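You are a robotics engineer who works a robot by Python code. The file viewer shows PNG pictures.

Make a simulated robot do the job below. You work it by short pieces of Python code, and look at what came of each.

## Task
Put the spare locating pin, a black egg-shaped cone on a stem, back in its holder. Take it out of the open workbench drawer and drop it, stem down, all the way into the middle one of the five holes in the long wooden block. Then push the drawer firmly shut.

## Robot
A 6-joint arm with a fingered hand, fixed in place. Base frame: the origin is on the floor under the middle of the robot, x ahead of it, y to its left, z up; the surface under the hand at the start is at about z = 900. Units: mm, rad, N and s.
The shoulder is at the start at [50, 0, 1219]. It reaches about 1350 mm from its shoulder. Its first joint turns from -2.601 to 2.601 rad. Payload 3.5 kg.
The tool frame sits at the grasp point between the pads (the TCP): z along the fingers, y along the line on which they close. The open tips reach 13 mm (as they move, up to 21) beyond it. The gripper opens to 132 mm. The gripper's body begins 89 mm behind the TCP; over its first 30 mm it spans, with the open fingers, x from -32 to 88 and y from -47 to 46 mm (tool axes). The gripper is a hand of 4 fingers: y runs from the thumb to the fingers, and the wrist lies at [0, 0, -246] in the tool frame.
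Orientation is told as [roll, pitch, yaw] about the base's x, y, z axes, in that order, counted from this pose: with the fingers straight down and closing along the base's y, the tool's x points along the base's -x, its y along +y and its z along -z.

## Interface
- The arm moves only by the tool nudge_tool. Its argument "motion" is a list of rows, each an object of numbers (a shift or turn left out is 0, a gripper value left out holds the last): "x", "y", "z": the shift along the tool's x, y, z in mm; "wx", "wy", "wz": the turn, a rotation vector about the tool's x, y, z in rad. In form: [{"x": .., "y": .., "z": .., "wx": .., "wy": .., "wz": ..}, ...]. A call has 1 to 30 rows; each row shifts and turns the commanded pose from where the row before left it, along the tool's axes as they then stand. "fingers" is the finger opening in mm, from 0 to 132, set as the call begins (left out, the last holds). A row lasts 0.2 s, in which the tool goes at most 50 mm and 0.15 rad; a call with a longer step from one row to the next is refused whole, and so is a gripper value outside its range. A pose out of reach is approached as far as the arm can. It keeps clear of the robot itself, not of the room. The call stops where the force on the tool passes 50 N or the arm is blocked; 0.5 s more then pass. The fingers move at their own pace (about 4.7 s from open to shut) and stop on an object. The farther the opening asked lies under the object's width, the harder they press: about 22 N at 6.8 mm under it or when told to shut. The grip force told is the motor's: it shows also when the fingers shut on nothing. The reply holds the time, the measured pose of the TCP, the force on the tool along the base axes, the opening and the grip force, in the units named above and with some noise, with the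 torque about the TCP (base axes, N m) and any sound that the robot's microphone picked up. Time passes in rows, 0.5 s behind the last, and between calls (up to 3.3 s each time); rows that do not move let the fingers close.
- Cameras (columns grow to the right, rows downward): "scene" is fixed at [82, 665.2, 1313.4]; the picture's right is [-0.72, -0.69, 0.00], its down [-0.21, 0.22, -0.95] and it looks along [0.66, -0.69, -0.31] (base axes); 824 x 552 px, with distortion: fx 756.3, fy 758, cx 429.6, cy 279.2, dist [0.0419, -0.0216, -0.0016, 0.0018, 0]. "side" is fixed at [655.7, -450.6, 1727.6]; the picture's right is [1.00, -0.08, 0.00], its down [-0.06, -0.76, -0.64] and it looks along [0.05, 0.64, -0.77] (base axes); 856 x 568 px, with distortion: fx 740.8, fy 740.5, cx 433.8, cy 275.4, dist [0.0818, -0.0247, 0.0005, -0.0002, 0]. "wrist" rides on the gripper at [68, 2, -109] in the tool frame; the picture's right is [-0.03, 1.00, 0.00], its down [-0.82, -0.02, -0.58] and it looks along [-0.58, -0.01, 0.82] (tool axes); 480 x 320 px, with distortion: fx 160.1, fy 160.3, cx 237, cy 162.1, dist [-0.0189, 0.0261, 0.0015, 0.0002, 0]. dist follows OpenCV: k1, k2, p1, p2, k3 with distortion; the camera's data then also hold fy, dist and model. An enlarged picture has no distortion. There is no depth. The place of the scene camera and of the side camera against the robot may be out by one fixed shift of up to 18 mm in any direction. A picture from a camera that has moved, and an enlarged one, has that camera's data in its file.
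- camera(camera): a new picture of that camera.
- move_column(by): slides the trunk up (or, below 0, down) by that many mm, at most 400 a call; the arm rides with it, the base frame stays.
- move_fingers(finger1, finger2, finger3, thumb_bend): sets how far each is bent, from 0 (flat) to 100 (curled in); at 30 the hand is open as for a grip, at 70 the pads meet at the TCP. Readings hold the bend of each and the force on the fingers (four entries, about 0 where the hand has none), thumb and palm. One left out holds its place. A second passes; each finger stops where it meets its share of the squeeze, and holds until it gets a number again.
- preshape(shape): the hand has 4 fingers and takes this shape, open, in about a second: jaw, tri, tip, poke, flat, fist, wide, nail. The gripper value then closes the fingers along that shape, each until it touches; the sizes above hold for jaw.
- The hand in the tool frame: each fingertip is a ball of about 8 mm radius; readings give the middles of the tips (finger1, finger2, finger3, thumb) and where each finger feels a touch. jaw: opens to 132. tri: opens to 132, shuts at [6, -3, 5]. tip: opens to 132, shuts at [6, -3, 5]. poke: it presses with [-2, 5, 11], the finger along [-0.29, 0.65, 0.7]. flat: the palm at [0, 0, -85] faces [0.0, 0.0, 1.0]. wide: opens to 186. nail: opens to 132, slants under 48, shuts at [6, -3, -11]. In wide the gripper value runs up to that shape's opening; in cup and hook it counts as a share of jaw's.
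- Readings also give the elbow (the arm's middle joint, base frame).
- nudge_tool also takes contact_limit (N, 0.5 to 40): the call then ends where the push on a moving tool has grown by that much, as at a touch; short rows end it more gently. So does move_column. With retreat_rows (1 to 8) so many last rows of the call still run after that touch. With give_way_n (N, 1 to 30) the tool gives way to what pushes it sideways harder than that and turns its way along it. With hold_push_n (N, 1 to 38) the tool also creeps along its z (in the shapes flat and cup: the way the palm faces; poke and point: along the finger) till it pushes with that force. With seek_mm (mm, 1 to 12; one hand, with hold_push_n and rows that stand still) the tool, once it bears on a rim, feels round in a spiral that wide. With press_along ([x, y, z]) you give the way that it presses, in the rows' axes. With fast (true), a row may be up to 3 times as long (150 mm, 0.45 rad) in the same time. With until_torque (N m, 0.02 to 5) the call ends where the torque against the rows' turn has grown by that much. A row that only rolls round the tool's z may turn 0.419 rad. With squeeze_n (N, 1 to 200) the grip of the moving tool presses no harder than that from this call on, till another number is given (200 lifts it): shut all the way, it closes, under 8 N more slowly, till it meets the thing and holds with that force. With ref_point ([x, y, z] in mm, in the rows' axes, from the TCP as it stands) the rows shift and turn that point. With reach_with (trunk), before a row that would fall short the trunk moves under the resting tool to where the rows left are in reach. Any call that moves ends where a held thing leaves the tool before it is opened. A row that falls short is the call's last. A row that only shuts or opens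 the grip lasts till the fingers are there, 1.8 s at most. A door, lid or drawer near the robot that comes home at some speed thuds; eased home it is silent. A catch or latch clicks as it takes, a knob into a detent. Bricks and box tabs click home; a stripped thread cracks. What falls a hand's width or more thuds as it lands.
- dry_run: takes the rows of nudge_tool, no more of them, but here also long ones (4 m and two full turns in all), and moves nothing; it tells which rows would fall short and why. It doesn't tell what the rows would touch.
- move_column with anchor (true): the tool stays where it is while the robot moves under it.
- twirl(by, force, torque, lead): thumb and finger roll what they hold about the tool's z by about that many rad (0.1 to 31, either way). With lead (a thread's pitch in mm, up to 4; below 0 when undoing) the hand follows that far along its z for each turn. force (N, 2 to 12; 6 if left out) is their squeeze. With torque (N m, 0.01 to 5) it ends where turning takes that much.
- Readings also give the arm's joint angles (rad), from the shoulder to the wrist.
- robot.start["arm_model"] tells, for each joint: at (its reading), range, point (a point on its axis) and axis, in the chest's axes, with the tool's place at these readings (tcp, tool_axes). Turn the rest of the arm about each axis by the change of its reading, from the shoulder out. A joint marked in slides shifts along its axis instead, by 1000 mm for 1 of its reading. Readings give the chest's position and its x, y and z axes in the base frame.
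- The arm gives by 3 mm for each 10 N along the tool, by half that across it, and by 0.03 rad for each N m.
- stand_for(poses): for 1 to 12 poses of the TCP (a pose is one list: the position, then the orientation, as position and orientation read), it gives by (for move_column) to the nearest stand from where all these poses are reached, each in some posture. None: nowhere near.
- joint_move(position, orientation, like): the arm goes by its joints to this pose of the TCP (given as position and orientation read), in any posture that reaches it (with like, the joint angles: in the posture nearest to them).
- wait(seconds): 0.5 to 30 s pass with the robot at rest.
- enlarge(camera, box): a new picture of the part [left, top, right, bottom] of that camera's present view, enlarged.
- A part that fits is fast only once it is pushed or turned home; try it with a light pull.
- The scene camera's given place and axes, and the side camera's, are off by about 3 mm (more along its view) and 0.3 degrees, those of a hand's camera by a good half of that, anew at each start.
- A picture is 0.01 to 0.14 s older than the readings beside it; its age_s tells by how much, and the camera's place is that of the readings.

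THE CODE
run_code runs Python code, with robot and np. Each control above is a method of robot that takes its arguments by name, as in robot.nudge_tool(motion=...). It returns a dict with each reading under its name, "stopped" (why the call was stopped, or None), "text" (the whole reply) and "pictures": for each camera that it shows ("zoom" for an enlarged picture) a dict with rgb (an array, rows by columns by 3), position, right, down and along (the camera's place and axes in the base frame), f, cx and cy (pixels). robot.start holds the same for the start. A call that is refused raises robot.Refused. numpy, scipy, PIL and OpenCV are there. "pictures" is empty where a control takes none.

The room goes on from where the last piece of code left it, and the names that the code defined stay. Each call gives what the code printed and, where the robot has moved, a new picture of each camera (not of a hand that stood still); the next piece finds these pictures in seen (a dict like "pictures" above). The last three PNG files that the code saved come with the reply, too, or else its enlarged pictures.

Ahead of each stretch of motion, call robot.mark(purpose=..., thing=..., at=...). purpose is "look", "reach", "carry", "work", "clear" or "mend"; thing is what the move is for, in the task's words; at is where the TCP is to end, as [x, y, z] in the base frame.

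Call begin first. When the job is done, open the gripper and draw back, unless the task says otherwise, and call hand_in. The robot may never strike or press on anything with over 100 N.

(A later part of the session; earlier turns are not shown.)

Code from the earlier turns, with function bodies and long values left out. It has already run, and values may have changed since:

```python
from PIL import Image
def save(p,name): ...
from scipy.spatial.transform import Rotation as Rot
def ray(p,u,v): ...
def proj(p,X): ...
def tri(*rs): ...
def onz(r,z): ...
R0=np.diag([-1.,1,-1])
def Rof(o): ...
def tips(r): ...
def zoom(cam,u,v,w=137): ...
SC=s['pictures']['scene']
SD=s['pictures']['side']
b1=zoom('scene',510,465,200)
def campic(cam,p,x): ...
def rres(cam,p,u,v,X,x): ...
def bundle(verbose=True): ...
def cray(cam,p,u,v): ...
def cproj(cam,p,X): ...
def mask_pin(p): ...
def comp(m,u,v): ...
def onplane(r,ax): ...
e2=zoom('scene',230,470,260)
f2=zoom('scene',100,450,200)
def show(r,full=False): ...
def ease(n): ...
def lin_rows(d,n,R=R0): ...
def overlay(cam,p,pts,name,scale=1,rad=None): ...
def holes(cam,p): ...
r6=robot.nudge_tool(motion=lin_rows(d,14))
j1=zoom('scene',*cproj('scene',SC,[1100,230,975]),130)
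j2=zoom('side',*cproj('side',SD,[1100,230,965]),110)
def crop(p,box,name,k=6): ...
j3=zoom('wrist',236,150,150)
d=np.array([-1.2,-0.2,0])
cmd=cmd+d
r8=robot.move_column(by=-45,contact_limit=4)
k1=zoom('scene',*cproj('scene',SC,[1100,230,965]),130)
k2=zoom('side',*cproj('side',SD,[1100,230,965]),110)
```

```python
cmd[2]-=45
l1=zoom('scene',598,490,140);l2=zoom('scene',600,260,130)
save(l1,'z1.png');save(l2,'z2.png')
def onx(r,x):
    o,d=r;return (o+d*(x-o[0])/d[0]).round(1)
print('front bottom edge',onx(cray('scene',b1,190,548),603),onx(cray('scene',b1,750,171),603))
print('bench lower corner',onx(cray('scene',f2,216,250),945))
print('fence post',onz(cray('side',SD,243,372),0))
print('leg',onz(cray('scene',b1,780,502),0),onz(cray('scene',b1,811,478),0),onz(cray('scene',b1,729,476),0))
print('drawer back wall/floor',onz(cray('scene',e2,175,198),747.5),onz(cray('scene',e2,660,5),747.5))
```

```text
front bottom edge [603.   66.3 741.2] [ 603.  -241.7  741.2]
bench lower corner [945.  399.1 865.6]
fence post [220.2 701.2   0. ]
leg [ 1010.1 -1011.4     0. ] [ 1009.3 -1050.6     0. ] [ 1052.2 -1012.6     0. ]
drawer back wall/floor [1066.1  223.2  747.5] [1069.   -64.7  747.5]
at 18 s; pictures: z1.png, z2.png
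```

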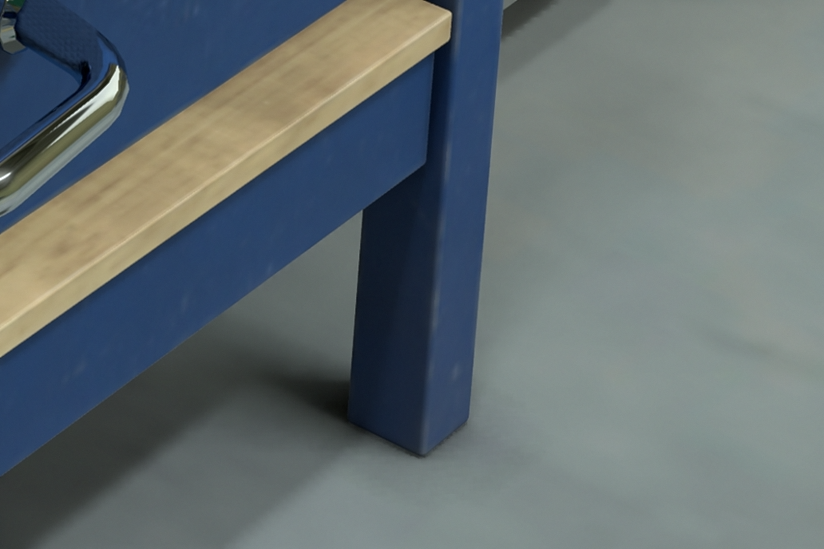

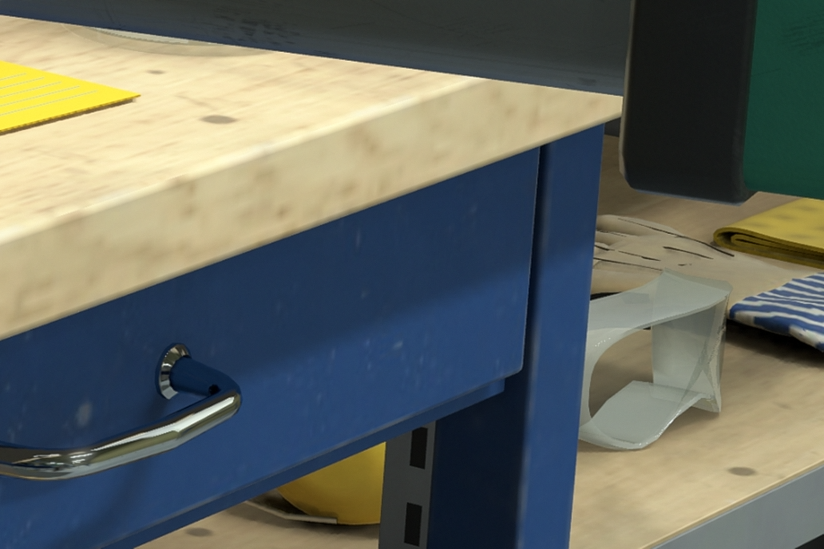

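```python
L=246.3
def Rtp(th,ph): return (Rot.from_euler('z',ph)*Rot.from_euler('y',-th)).as_matrix()@R0
def rows_from(poses):
    rows=[]
    for (p0,Ra),(p1,Rb) in zip(poses[:-1],poses[1:]):
        d=Ra.T@(p1-p0);w=Rot.from_matrix(Ra.T@Rb).as_rotvec()
        rows.append(dict(zip(('x','y','z','wx','wy','wz'),map(float,[*d,*w]))))
    return rows
def trap(n,a=3,b=3):
    v=np.ones(n)
    for i in range(a): v[i]=min(v[i],(i+.6)/(a+.6))
    for i in range(b): v[-1-i]=min(v[-1-i],(i+.6)/(b+.6))
    return np.concatenate([[0],np.cumsum(v)/v.sum()])
def sm(t): t=np.clip(t,0,1);return t*t*(3-2*t)
TH=np.radians(72);PH=np.radians(-53)
Rs=Rtp(TH,PH)
w0=cmd+[0,0,L]
w1=np.array([555,140,0])-L*Rs[:,2];w1[2]=w0[2]
print(cmd,w1,np.hypot(w1[0]-50,w1[1]))
rv=Rot.from_matrix(Rs@R0.T).as_rotvec()
poses=[]
for t in trap(21):
    k=sm((t-0.1)/0.9)
    Rk=Rot.from_rotvec(rv*k).as_matrix()@R0
    w=np.array([w0[0]+(w1[0]-w0[0])*t,w0[1]+(w1[1]-w0[1])*k,w0[2]])
    poses.append((w+L*Rk[:,2],Rk))
rowsA=rows_from(poses)
print(np.array([p for p,_ in poses]).round(0))
print(max(np.linalg.norm([r['x'],r['y'],r['z']]) for r in rowsA),max(np.linalg.norm([r['wx'],r['wy'],r['wz']]) for r in rowsA))
print(robot.dry_run(motion=rowsA)['text'])
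zt_=poses[-1][0][2]
pp=[poses[0],poses[10],poses[-1]]+[(np.array([x,140,zt_]),Rtp(TH,PH*(1-sm((x-555)/300)))) for x in np.linspace(575,1015,23)]
print(robot.dry_run(motion=rows_from(pp))['text'])
print([round(float(np.hypot(*((p-L*R_[:,2])[:2]-[50,0])))) for p,R_ in pp])
```

```text
[1099.2  230.   960.2] [ 414.02770752  327.07655072 1206.5       ] 489.38251080057523
[[1099.  230.  960.]
 [1093.  230.  960.]
 [1075.  230.  960.]
 [1047.  230.  960.]
 [1010.  230.  960.]
 [ 978.  229.  960.]
 [ 951.  226.  961.]
 [ 928.  222.  964.]
 [ 908.  217.  968.]
 [ 888.  209.  976.]
 [ 869.  201.  988.]
 [ 847.  191. 1003.]
 [ 823.  180. 1021.]
 [ 795.  170. 1041.]
 [ 762.  161. 1062.]
 [ 727.  154. 1082.]
 [ 688.  148. 1100.]
 [ 648.  144. 1115.]
 [ 608.  141. 1125.]
 [ 579.  140. 1129.]
 [ 561.  140. 1130.]
 [ 555.  140. 1130.]]
42.862257374751316 0.14340006957747417
every row is in reach
fingertips at the last pose, as now bent (base frame): [[568.0, 151.0, 1112.0], [575.0, 142.0, 1146.0], [547.0, 121.0, 1146.0], [540.0, 130.0, 1112.0]]
would fall short: row 1, 2, 3, 4, 5, 6, 7, 8, 9 (row 1: the arm is stretched; short by 222.0 mm and 0.541 rad; another posture of the arm reaches the last pose; with reach_with the robot looks for a place from which the rows are in reach)
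fingertips at the last pose, as now bent (base frame): [[1014.0, 157.0, 1112.0], [1025.0, 157.0, 1146.0], [1025.0, 122.0, 1146.0], [1014.0, 122.0, 1112.0]]
[1074, 773, 489, 502, 509, 513, 514, 512, 510, 508, 508, 511, 516, 525, 537, 552, 569, 588, 607, 627, 646, 666, 685, 705, 724, 744]
at 18 s; pictures: scene, wrist, side
```

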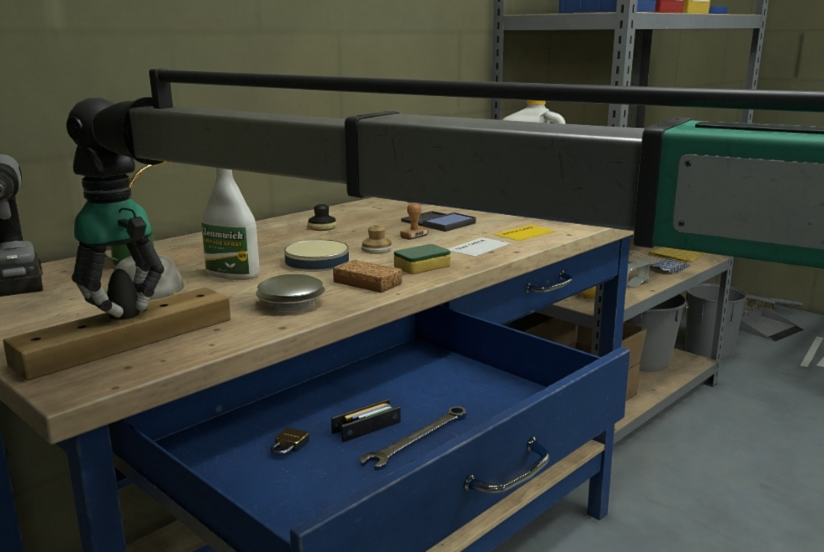

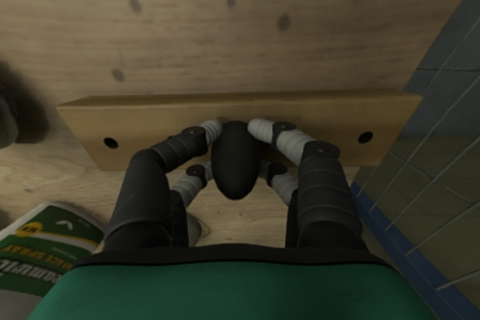

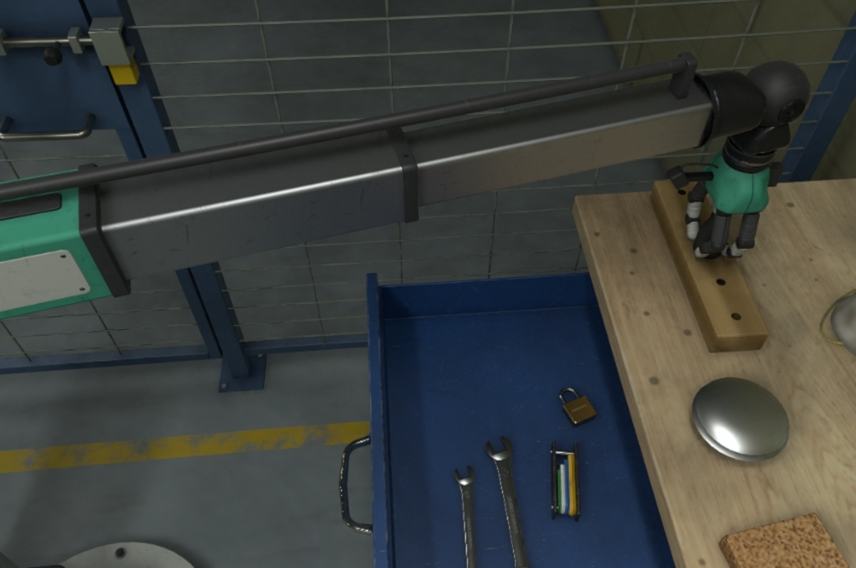

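```python
pp=poses+[(np.array([x,140,zt_]),Rtp(TH,PH*(1-sm((x-555)/300)))) for x in np.linspace(600,1015,9)]
print(robot.dry_run(motion=rows_from(pp))['text'])
pp=poses+[(np.array([x,140,zt_]),Rtp(TH,PH*(1-sm((x-555)/300)))) for x in np.linspace(580,780,9)]
print(robot.dry_run(motion=rows_from(pp))['text'])
```

```text
every row is in reach
fingertips at the last pose, as now bent (base frame): [[1014.0, 157.0, 1112.0], [1025.0, 157.0, 1146.0], [1025.0, 122.0, 1146.0], [1014.0, 122.0, 1112.0]]
every row is in reach
fingertips at the last pose, as now bent (base frame): [[782.0, 157.0, 1112.0], [793.0, 155.0, 1146.0], [788.0, 121.0, 1146.0], [777.0, 122.0, 1112.0]]
at 18 s; pictures: scene, wrist, side
```

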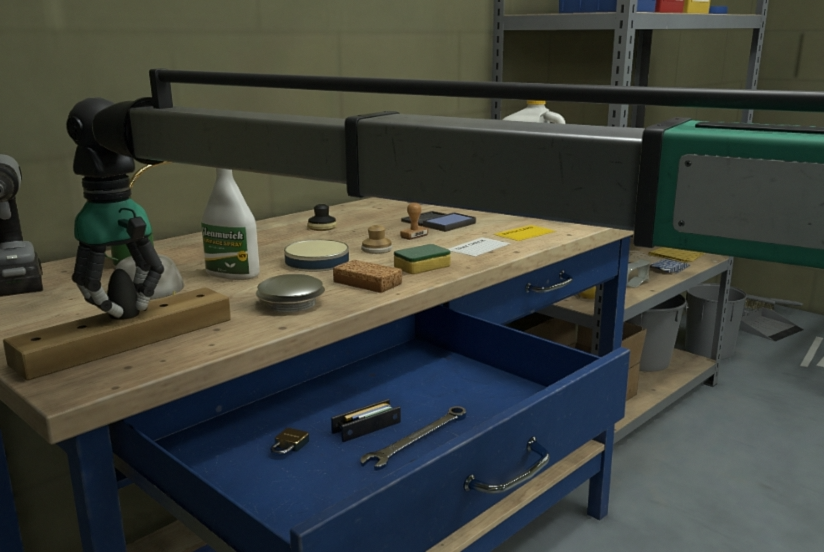

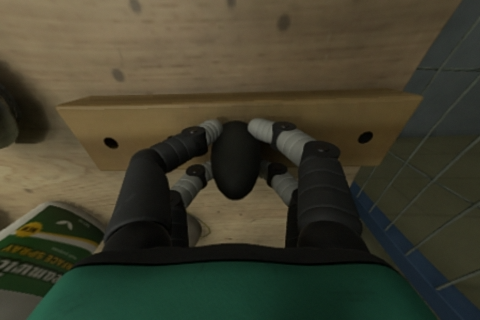

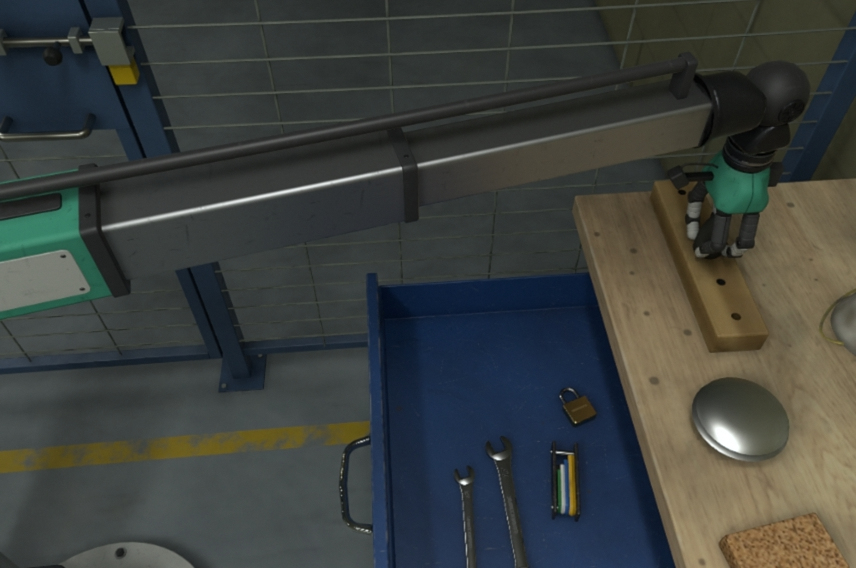

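```python
robot.mark(purpose='clear',thing='spare locating pin',at=cmd.tolist())
r9=robot.nudge_tool(motion=[{}],fingers=68,squeeze_n=200)
show(r9,True)
m1=zoom('scene',*cproj('scene',SC,[1100,230,965]),130);m2=zoom('side',*cproj('side',SD,[1100,230,965]),110)
ring=[[1100.5+20*np.cos(a),229.7+20*np.sin(a),939.2] for a in np.linspace(0,6.28,24)]+[[1100.5,229.7,1008]]
overlay('scene',m1,ring,'z1.png');overlay('side',m2,ring,'z2.png')
```

```text
time: 19.8
position: [1099.1, 230.8, 960.6]
orientation: [0.0, -0.001, -0.001]
contact_force: [0.3, 0.3, 0.3]
mean force: [-0.11, -0.4, -0.37]
moment: [-0.05, -0.02, 0.03]
gripper_width: 66.4
finger_force: 0.0
shape: jaw
bend: [50.0, 50.0, 50.0, 49.0]
finger forces: [0.1, 0.0, 0.0, 0.1, 0.0, 0.1]
fingertips: [[17.9, 40.5, 5.0], [-17.8, 41.4, 4.6], [-17.3, -41.2, 5.1], [19.1, -40.4, 5.7]]
joint angles: [-0.216, 0.0, 0.278, 0.318, 0.0, -1.571, -1.354]
elbow: [1004.0, 209.5, 1205.4]
joints allow a turn about the tool's z of: [4.363, -1.571]
trunk travel left (down, up): [-871.0, 99.0]
chest position: [0.3, 0.5, 1207.6]
chest axes: [[1.0, 0.0, 0.0], [0.0, 1.0, 0.0], [0.0, 0.0, 1.0]]
at 20 s; pictures: scene, wrist, side, z1.png, z2.png
```

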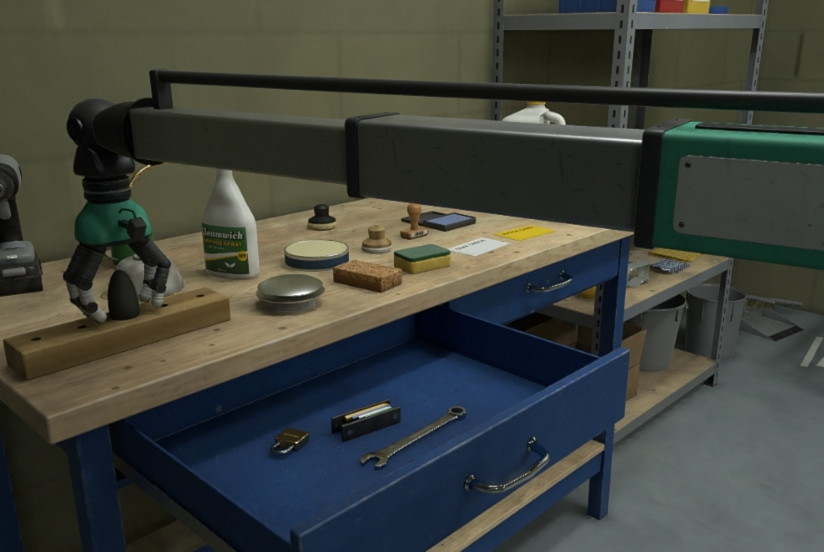

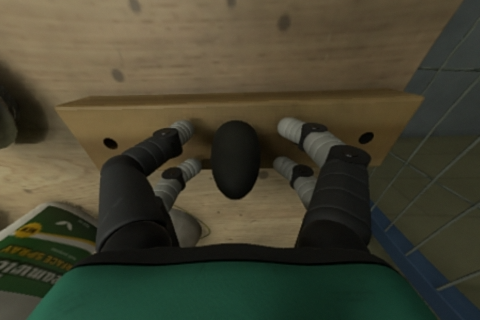

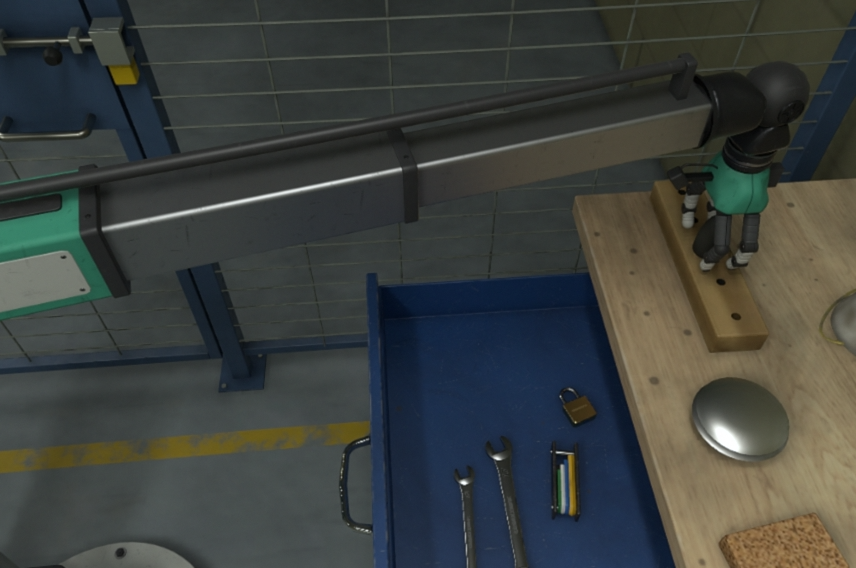

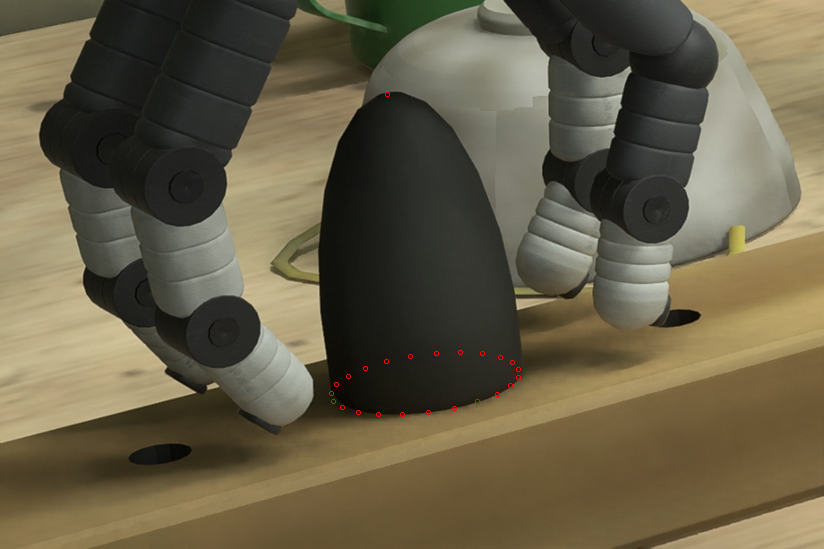

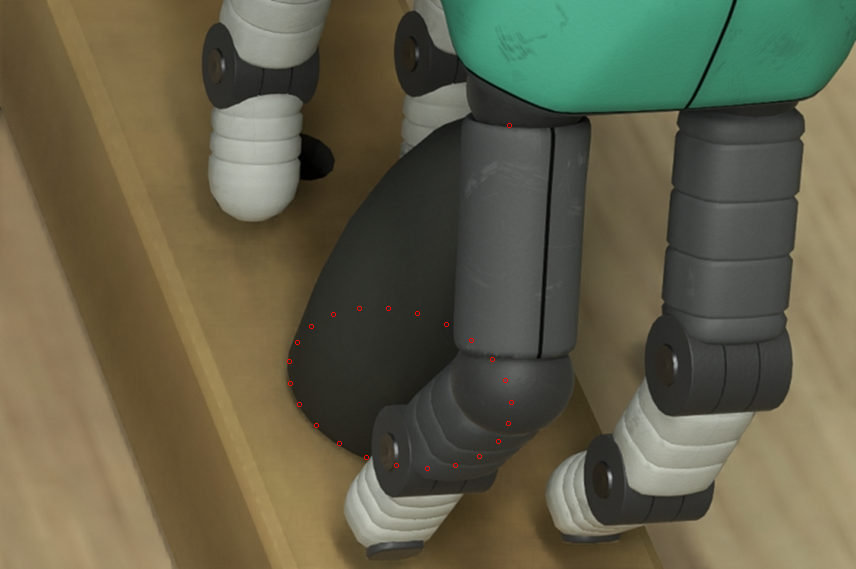

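```python
robot.mark(purpose='reach',thing='drawer',at=[555,140,788])
r10=robot.nudge_tool(motion=rowsA)
show(r10,True)
print(Rot.from_matrix(Rof(r10['orientation'])@Rs.T).as_rotvec())
```

```text
time: 24.3
position: [555.1, 140.1, 1129.1]
orientation: [-0.005, -1.25, -0.919]
contact_force: [1.0, -0.4, 0.1]
moment: [-0.03, 0.0, 0.02]
gripper_width: 66.8
finger_force: 0.0
shape: jaw
bend: [50.0, 50.0, 50.0, 49.0]
finger forces: [0.0, 0.0, 0.0, 0.0, 0.0, 0.1]
fingertips: [[17.9, 40.5, 5.0], [-17.8, 41.4, 4.6], [-18.3, -41.7, 5.3], [19.1, -40.4, 5.7]]
joint angles: [-0.731, 0.0, 0.002, 0.007, -1.25, -1.651, 0.024]
elbow: [338.9, 257.1, 1205.1]
joints allow a turn about the tool's z of: [2.967, -2.967]
trunk travel left (down, up): [-871.0, 99.0]
chest position: [0.4, 0.3, 1206.9]
chest axes: [[1.0, 0.0, 0.0001], [0.0, 1.0, 0.0001], [-0.0001, -0.0001, 1.0]]
[0.00434542 0.00525394 0.00127434]
at 24 s; pictures: scene, wrist, side
```

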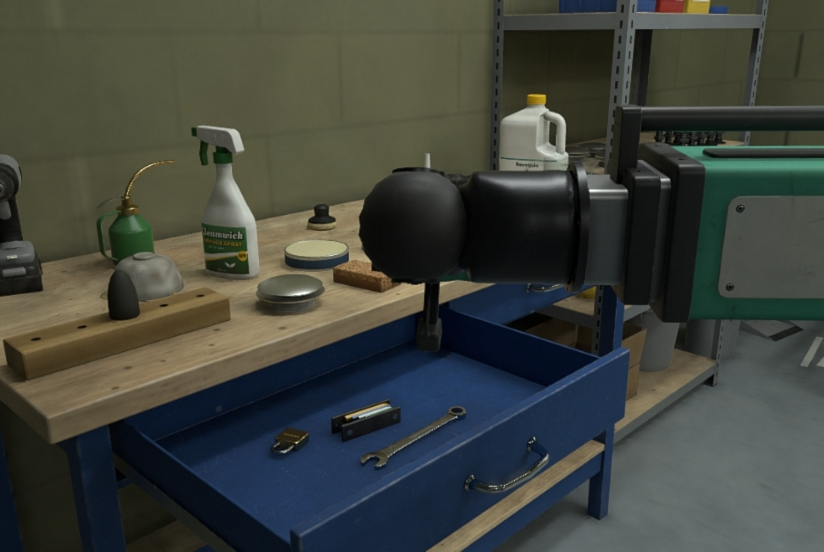

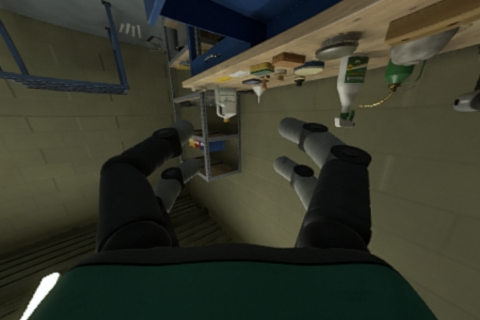

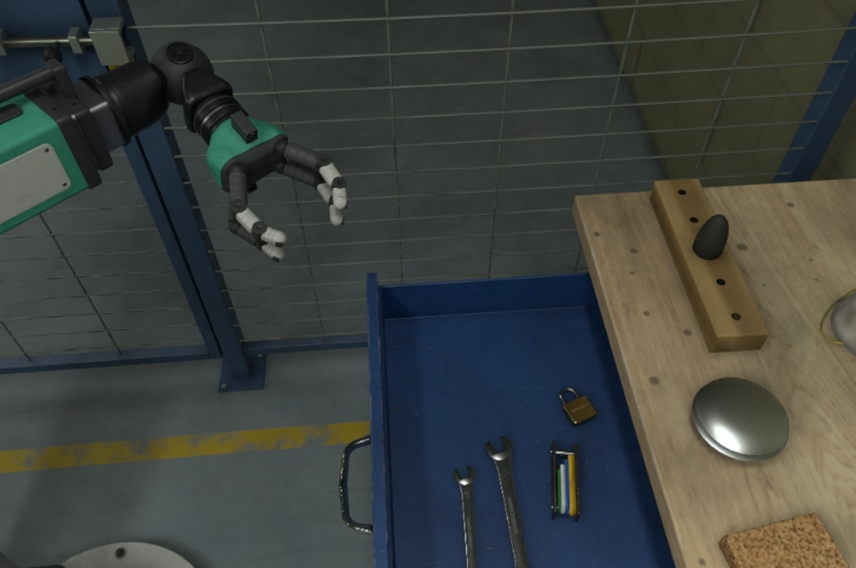

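```python
robot.mark(purpose='reach',thing='drawer',at=[555,140,788])
r11=robot.preshape(shape='fist');show(r11)
assert tips(r11)[:,0].max()<585
r12=robot.move_column(by=-341)
show(r12,True)
n1=zoom('side',*cproj('side',SD,[560,150,800]),220);save(n1,'z1.png')
```

```text
{'stopped': None, 'time': 25.9, 'position': [555.3, 140.3, 1129.1], 'orientation': [-0.007, -1.25, -0.917], 'contact_force': [0.3, 0.1, -0.6], 'moment': [0.01, 0.03, -0.02], 'gripper_width': 0.0, 'finger_force': 0.1, 'finger forces': [0.0, 0.0, 0.1, 0.1, 0.0, 0.0], 'fingertips': [[17.9, -4.9, 5.2], [-18.2, 3.4, 7.2], [-18.7, -4.6, 8.2], [19.1, -10.3, -1.2]], 'chest position': [0.5, 0.4, 1206.8]}
time: 30.4
position: [554.4, 139.3, 789.0]
orientation: [0.001, -1.257, -0.924]
contact_force: [0.7, -0.4, -1.2]
moment: [-0.03, 0.01, -0.02]
gripper_width: 0.0
finger_force: 0.1
shape: fist
bend: [78.0, 100.0, 95.0, 40.0]
finger forces: [0.0, 0.1, 0.1, 0.1, 0.0, 0.0]
fingertips: [[18.4, -11.8, 0.0], [-18.5, -10.8, -93.9], [-17.5, 14.7, -38.5], [18.6, -20.1, -3.1]]
joint angles: [-0.733, 0.0, 0.002, 0.007, -1.255, -1.653, 0.026]
elbow: [340.0, 261.7, 865.6]
trunk travel left (down, up): [-530.0, 440.0]
chest position: [-0.1, -1.3, 866.4]
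chest axes: [[1.0, 0.0, 0.0], [0.0, 1.0, 0.0], [0.0, 0.0, 1.0]]
at 30 s; pictures: scene, wrist, side, z1.png
```

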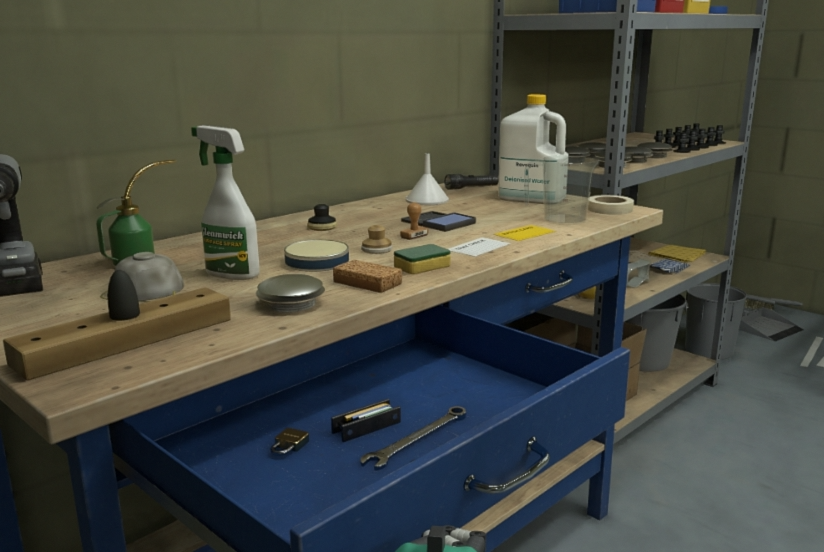

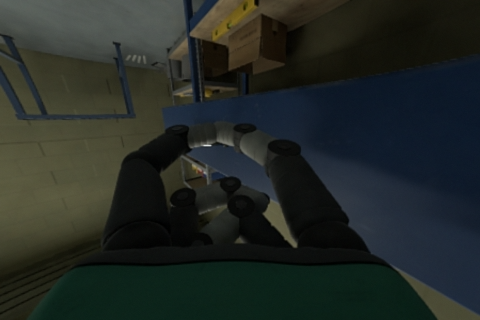

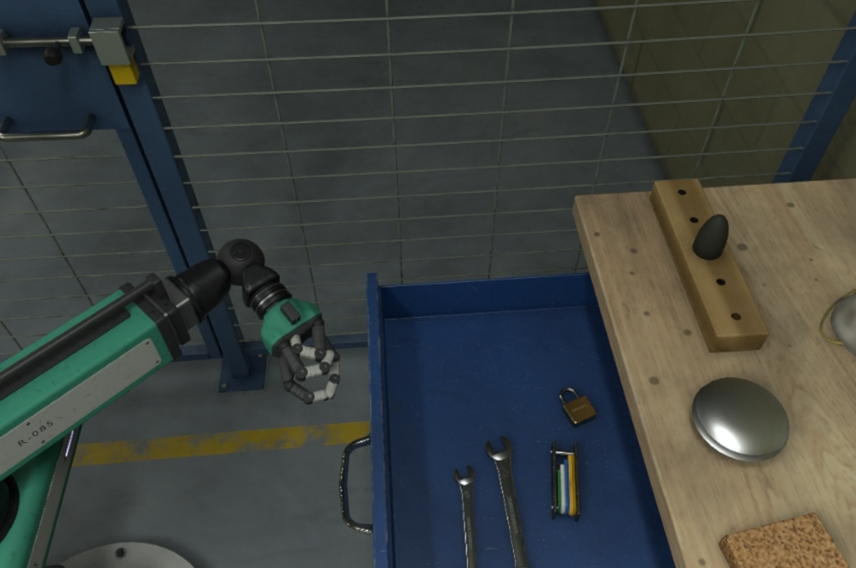

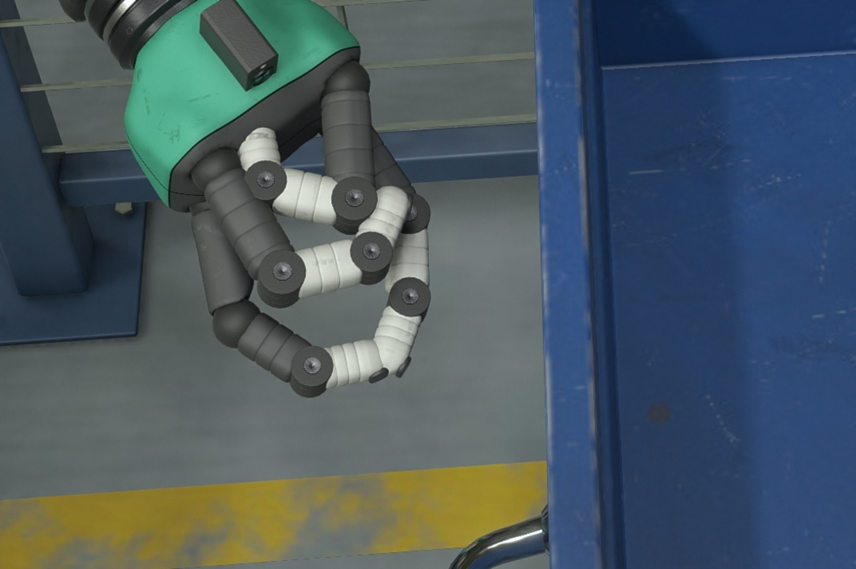

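```python
steps=[6,10,10,8,7,8,11,14,17,19,20,20,20,20,20,20,20,20,20,20,20,19,17,14,11,7,4]
xs=555+np.concatenate([[0],np.cumsum(steps)]);print(xs)
pp=[(np.array([x,140,789.]),Rtp(TH,PH*(1-sm((x-555)/300)))) for x in xs]
rowsB=rows_from(pp)
t=robot.dry_run(motion=rowsB)['text'];print(t)
assert t.startswith('every')
robot.mark(purpose='work',thing='drawer',at=[1003,140,789])
r13=robot.nudge_tool(motion=rowsB)
show(r13,True)
n1=zoom('side',*cproj('side',SD,[920,150,800]),220);save(n1,'z1.png')
n2=zoom('scene',*cproj('scene',SC,[950,170,820]),300);save(n2,'z2.png')
```

```text
[555 561 571 581 589 596 604 615 629 646 665 685 705 725 745 765 785 805 825 845 865 885 904 921 935 946 953 957]
every row is in reach
fingertips at the last pose, as now bent (base frame): [[951.0, 129.0, 772.0], [874.0, 130.0, 835.0], [925.0, 155.0, 818.0], [948.0, 121.0, 772.0]]
time: 36.3
position: [956.8, 141.3, 789.8]
orientation: [0.01, -1.256, -0.01]
contact_force: [-0.1, -0.1, -0.9]
moment: [0.02, -0.01, -0.01]
gripper_width: 0.0
finger_force: 0.0
shape: fist
bend: [100.0, 100.0, 95.0, 72.0]
finger forces: [0.1, 0.1, 0.1, 0.0, 0.0, 0.1]
fingertips: [[18.3, -15.5, -85.0], [-18.5, -10.8, -93.9], [-17.5, 14.7, -38.5], [17.6, 2.9, -7.7]]
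joint angles: [-0.206, 0.0, 0.101, 0.106, -0.565, -0.375, -0.969]
elbow: [624.4, 121.5, 865.7]
joints allow a turn about the tool's z of: [4.014, -1.92]
trunk travel left (down, up): [-530.0, 440.0]
chest position: [-0.1, -1.3, 866.3]
chest axes: [[1.0, 0.0, 0.0], [0.0, 1.0, 0.0], [0.0, 0.0, 1.0]]
at 36 s; pictures: scene, wrist, side, z1.png, z2.png
```

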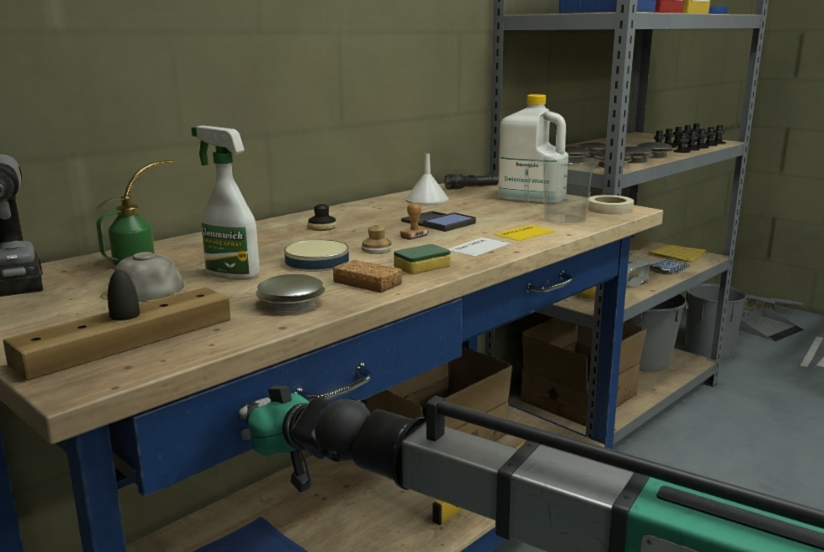

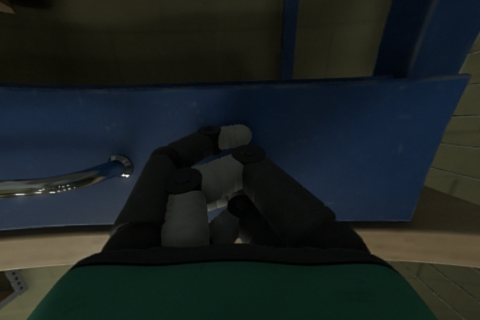

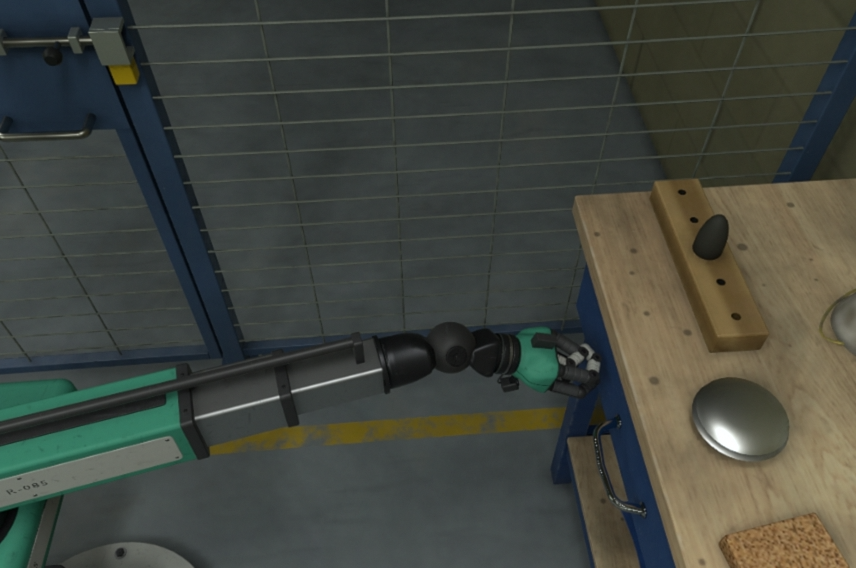

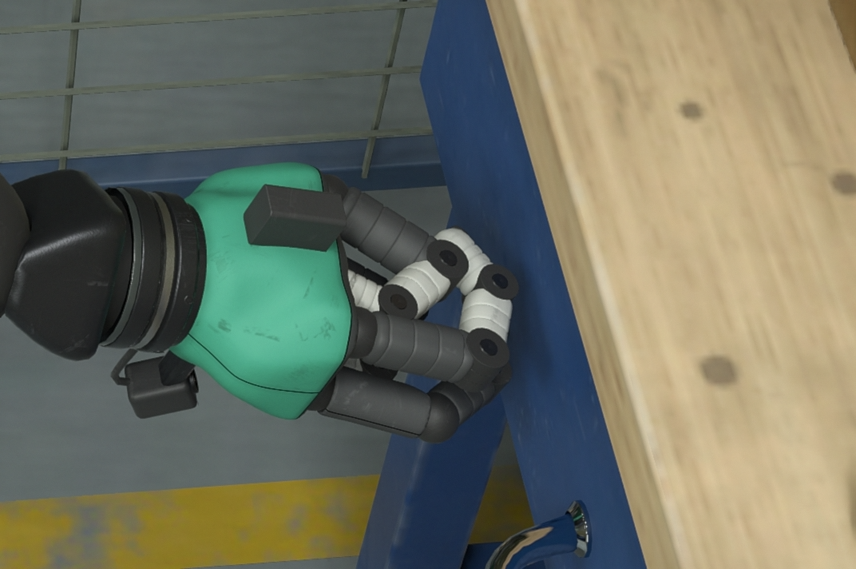

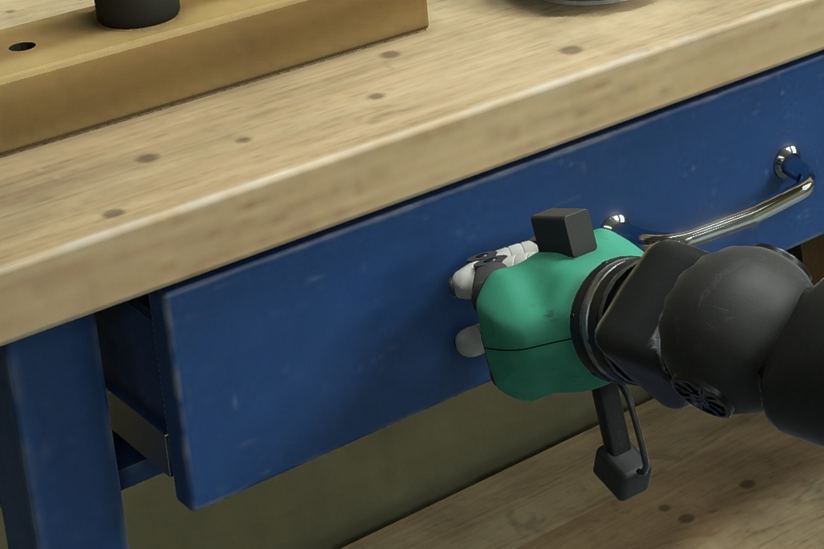

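```python
print('handle feet',onz(cray('scene',n2,786,162),799.5),onz(cray('side',n1,580,529),799.5))
print('front lower corner',onz(cray('scene',n2,193,510),741.2),onz(cray('side',n1,420,76),741.2))
print('box top front corners',tri(cray('scene',n2,531,214),cray('side',n1,337,194)),tri(cray('scene',n2,556,208),cray('side',n1,345,221)))
print('palm top edge',tri(cray('scene',n2,540,252),cray('side',n1,321,180)))
```

```text
handle feet [950.1 -82.9 799.5] [951.5  41.5 799.5]
front lower corner [952.1 297.5 741.2] [954.7 296.1 741.2]
box top front corners (array([873.1, 146.4, 872.3]), [0.38, 0.38]) (array([872.7, 133.4, 871.8]), [0.98, 0.98])
palm top edge (array([865.6, 154.5, 861.4]), [6.66, 6.66])
at 36 s; pictures: none, as the robot has not moved
```

```python
Rf=Rtp(TH,0)
def xrows(steps):
    return [dict(zip('xyz',map(float,Rf.T@np.array([s_,0,0.])))) for s_ in steps]
robot.mark(purpose='work',thing='drawer',at=[1010,140,789])
r14=robot.nudge_tool(motion=xrows([5]*9+[2.2]*12),contact_limit=28)
show(r14,True)
n1=zoom('side',*cproj('side',SD,[920,150,800]),220);save(n1,'z1.png')
n2=zoom('scene',*cproj('scene',SC,[950,170,820]),300);save(n2,'z2.png')
n3=zoom('scene',*cproj('scene',SC,[1003,-345,790]),160);save(n3,'z3.png')
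```

```text
time: 40.9
position: [1009.1, 135.4, 785.7]
orientation: [-0.008, -1.235, -0.001]
contact_force: [-10.2, -1.5, -0.2]
moment: [0.02, 0.17, 0.06]
gripper_width: 0.0
finger_force: 0.0
shape: fist
bend: [100.0, 100.0, 95.0, 75.0]
finger forces: [0.0, 0.1, 0.0, 0.0, 10.6, 0.1]
fingertips: [[18.2, -10.8, -89.0], [-18.5, -10.8, -93.9], [-17.5, 14.7, -38.5], [18.3, 0.4, -4.7]]
touch: [-, -, -, [13.9, 6.1, 2.1]]
joint angles: [-0.188, 0.0, 0.127, 0.133, -0.513, -0.387, -1.026]
elbow: [677.5, 121.1, 863.7]
joints allow a turn about the tool's z of: [4.014, -1.92]
trunk travel left (down, up): [-531.0, 439.0]
chest position: [-0.5, -1.3, 866.3]
chest axes: [[1.0, 0.0, 0.0006], [0.0, 1.0, 0.0], [-0.0006, 0.0, 1.0]]
heard: click
stopped in row 20: the force on the tool changed by as much as was asked; the commanded pose now lies on the row's line, as far along as the tool got
at 41 s; pictures: scene, wrist, side, z1.png, z2.png, z3.png
```

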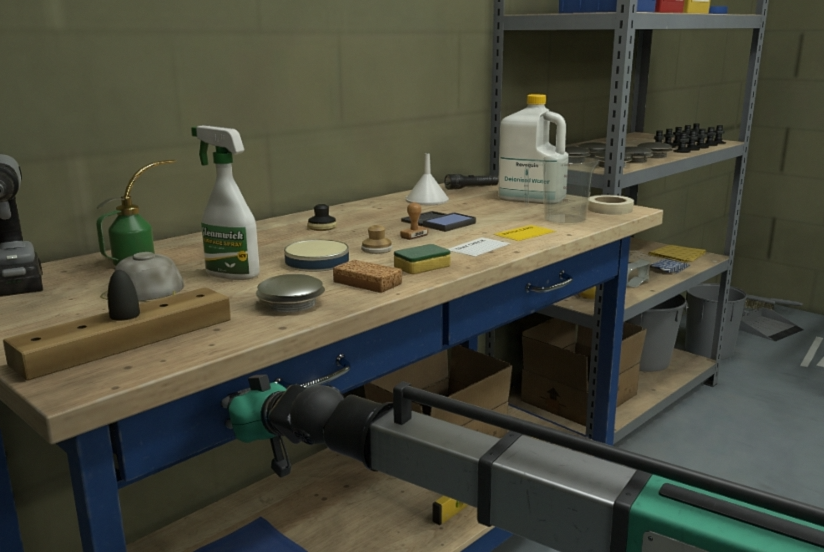

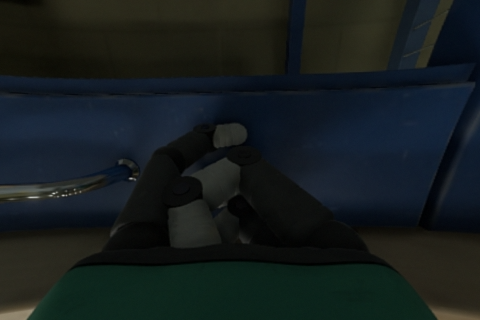

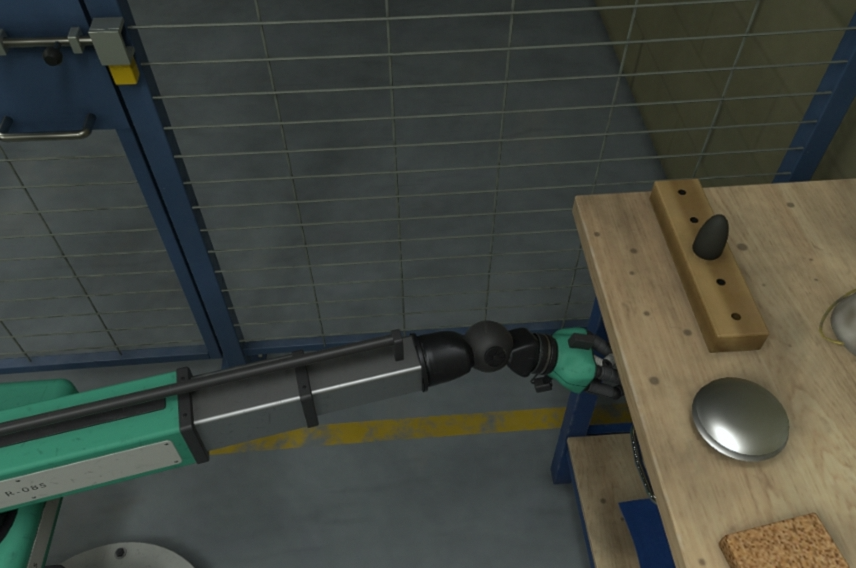

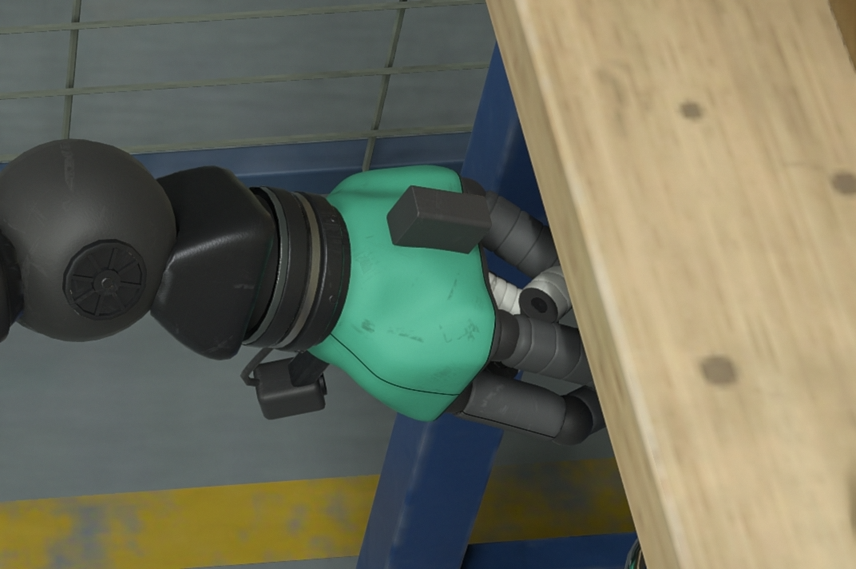

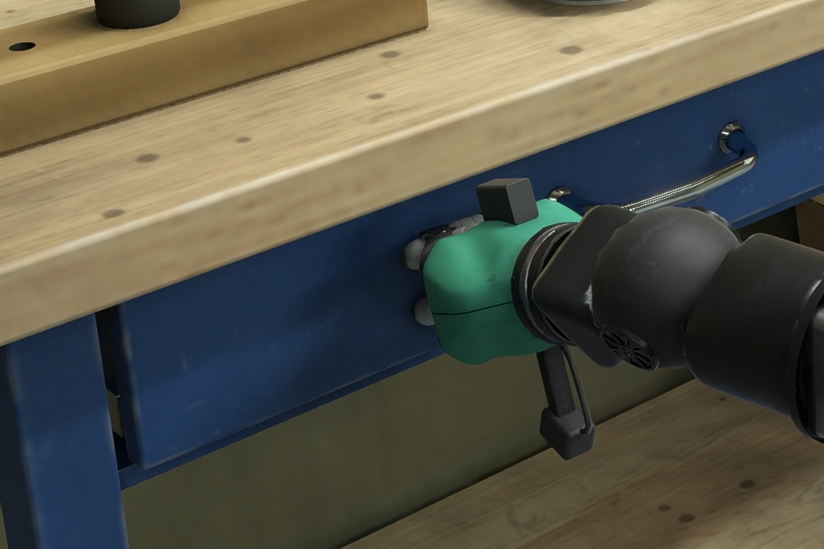

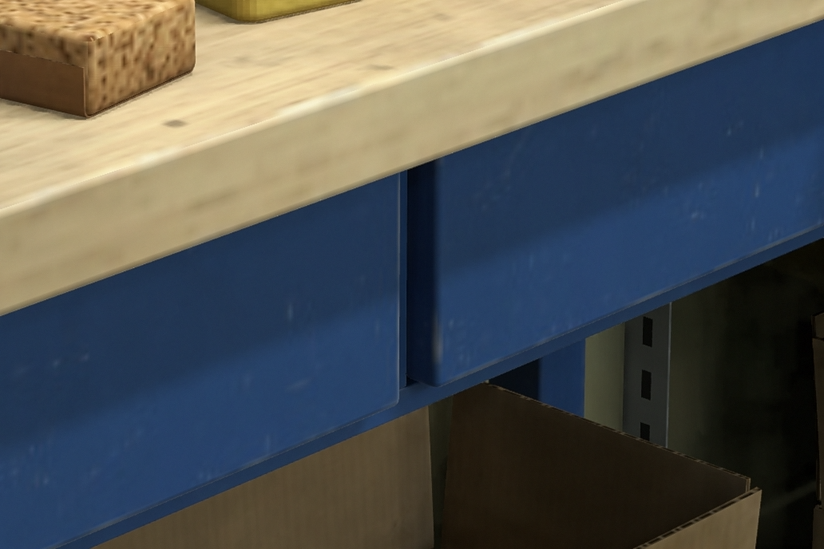

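```python
print('this',onz(cray('scene',n3,398,404),741.2),onz(cray('scene',n3,70,541),741.2),onz(cray('scene',n2,145,468),741.2))
print('neighbour',onz(cray('scene',n3,441,386),741.2),onz(cray('scene',n3,815,229),741.2))
print('handle',onz(cray('scene',n2,730,138),799.5))
back=xrows(list(-130*np.diff(ease(7))))
print(robot.dry_run(motion=back)['text'])
```

```text
this [1003.3 -336.1  741.2] [1003.6 -167.9  741.2] [1003.9  297.   741.2]
neighbour [1003.3 -360.3  741.2] [1003.5 -596.5  741.2]
handle [1001.5  -82.2  799.5]
every row is in reach
fingertips at the last pose, as now bent (base frame): [[793.0, 128.0, 800.0], [801.0, 128.0, 835.0], [852.0, 152.0, 818.0], [872.0, 138.0, 772.0]]
at 41 s; pictures: scene, wrist, side
```

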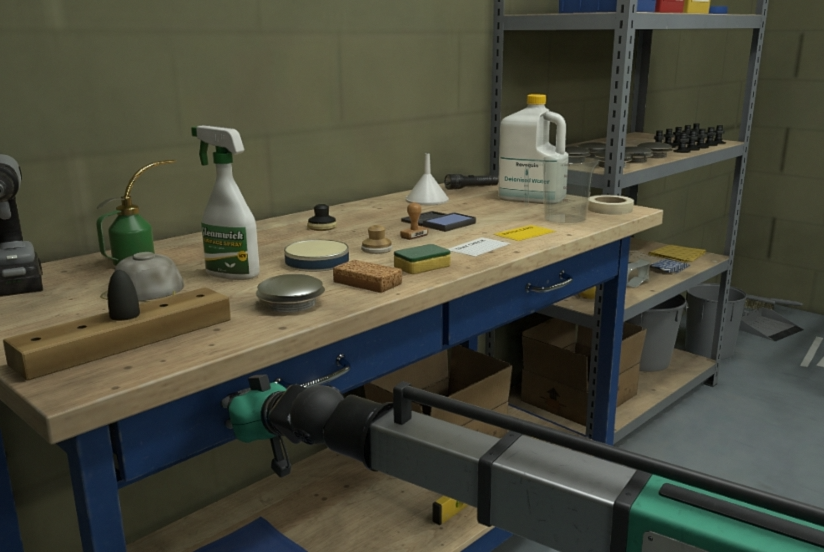

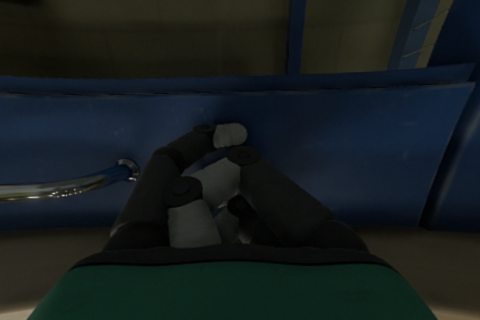

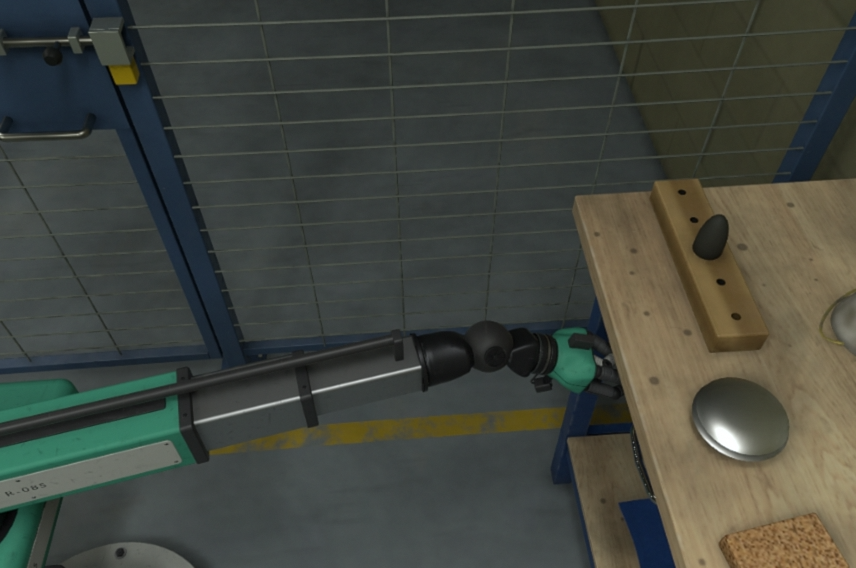

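```python
robot.mark(purpose='clear',thing='drawer',at=[862,138,789])
r15=robot.nudge_tool(motion=xrows(list(-150*np.diff(ease(7)))));show(r15)
r16=robot.preshape(shape='jaw');show(r16,True)
o1=zoom('scene',*cproj('scene',SC,[1100,230,950]),250);save(o1,'z1.png')
o2=zoom('scene',*cproj('scene',SC,[950,170,820]),300);save(o2,'z2.png')
o3=zoom('scene',*cproj('scene',SC,[1003,-345,790]),160);save(o3,'z3.png')
print(np.abs(o3['rgb'].astype(float)-n3['rgb']).mean())
```

```text
{'stopped': None, 'time': 42.9, 'position': [861.8, 138.2, 787.4], 'orientation': [-0.007, -1.247, -0.003], 'contact_force': [-0.5, -1.0, -0.5], 'moment': [0.02, -0.01, 0.01], 'gripper_width': 0.0, 'finger_force': 0.1, 'finger forces': [0.0, 0.0, 0.0, 0.0, 0.0, 0.0], 'fingertips': [[18.1, -12.2, -89.6], [-18.5, -9.2, -93.2], [-17.5, 14.7, -38.5], [18.7, -7.1, -7.1]], 'chest position': [-0.1, -1.3, 866.3]}
time: 43.8
position: [861.9, 138.2, 787.4]
orientation: [-0.007, -1.247, -0.003]
contact_force: [-0.3, 0.6, -0.5]
moment: [0.01, 0.01, 0.01]
gripper_width: 132.1
finger_force: 0.1
shape: jaw
bend: [33.0, 36.0, 33.0, 23.0]
finger forces: [0.0, 0.0, 0.0, 0.0, 0.0, 0.0]
fingertips: [[17.6, 66.6, 9.2], [-18.8, 63.0, 11.4], [-18.3, -68.4, 9.3], [18.8, -78.4, 2.9]]
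joint angles: [-0.237, 0.0, 0.056, 0.061, -0.627, -0.405, -0.908]
elbow: [532.6, 117.9, 869.0]
trunk travel left (down, up): [-531.0, 439.0]
chest position: [-0.1, -1.3, 866.3]
chest axes: [[1.0, 0.0, 0.0], [0.0, 1.0, 0.0], [0.0, 0.0, 1.0]]
0.8631558703379489
at 44 s; pictures: scene, wrist, side, z1.png, z2.png, z3.png
```

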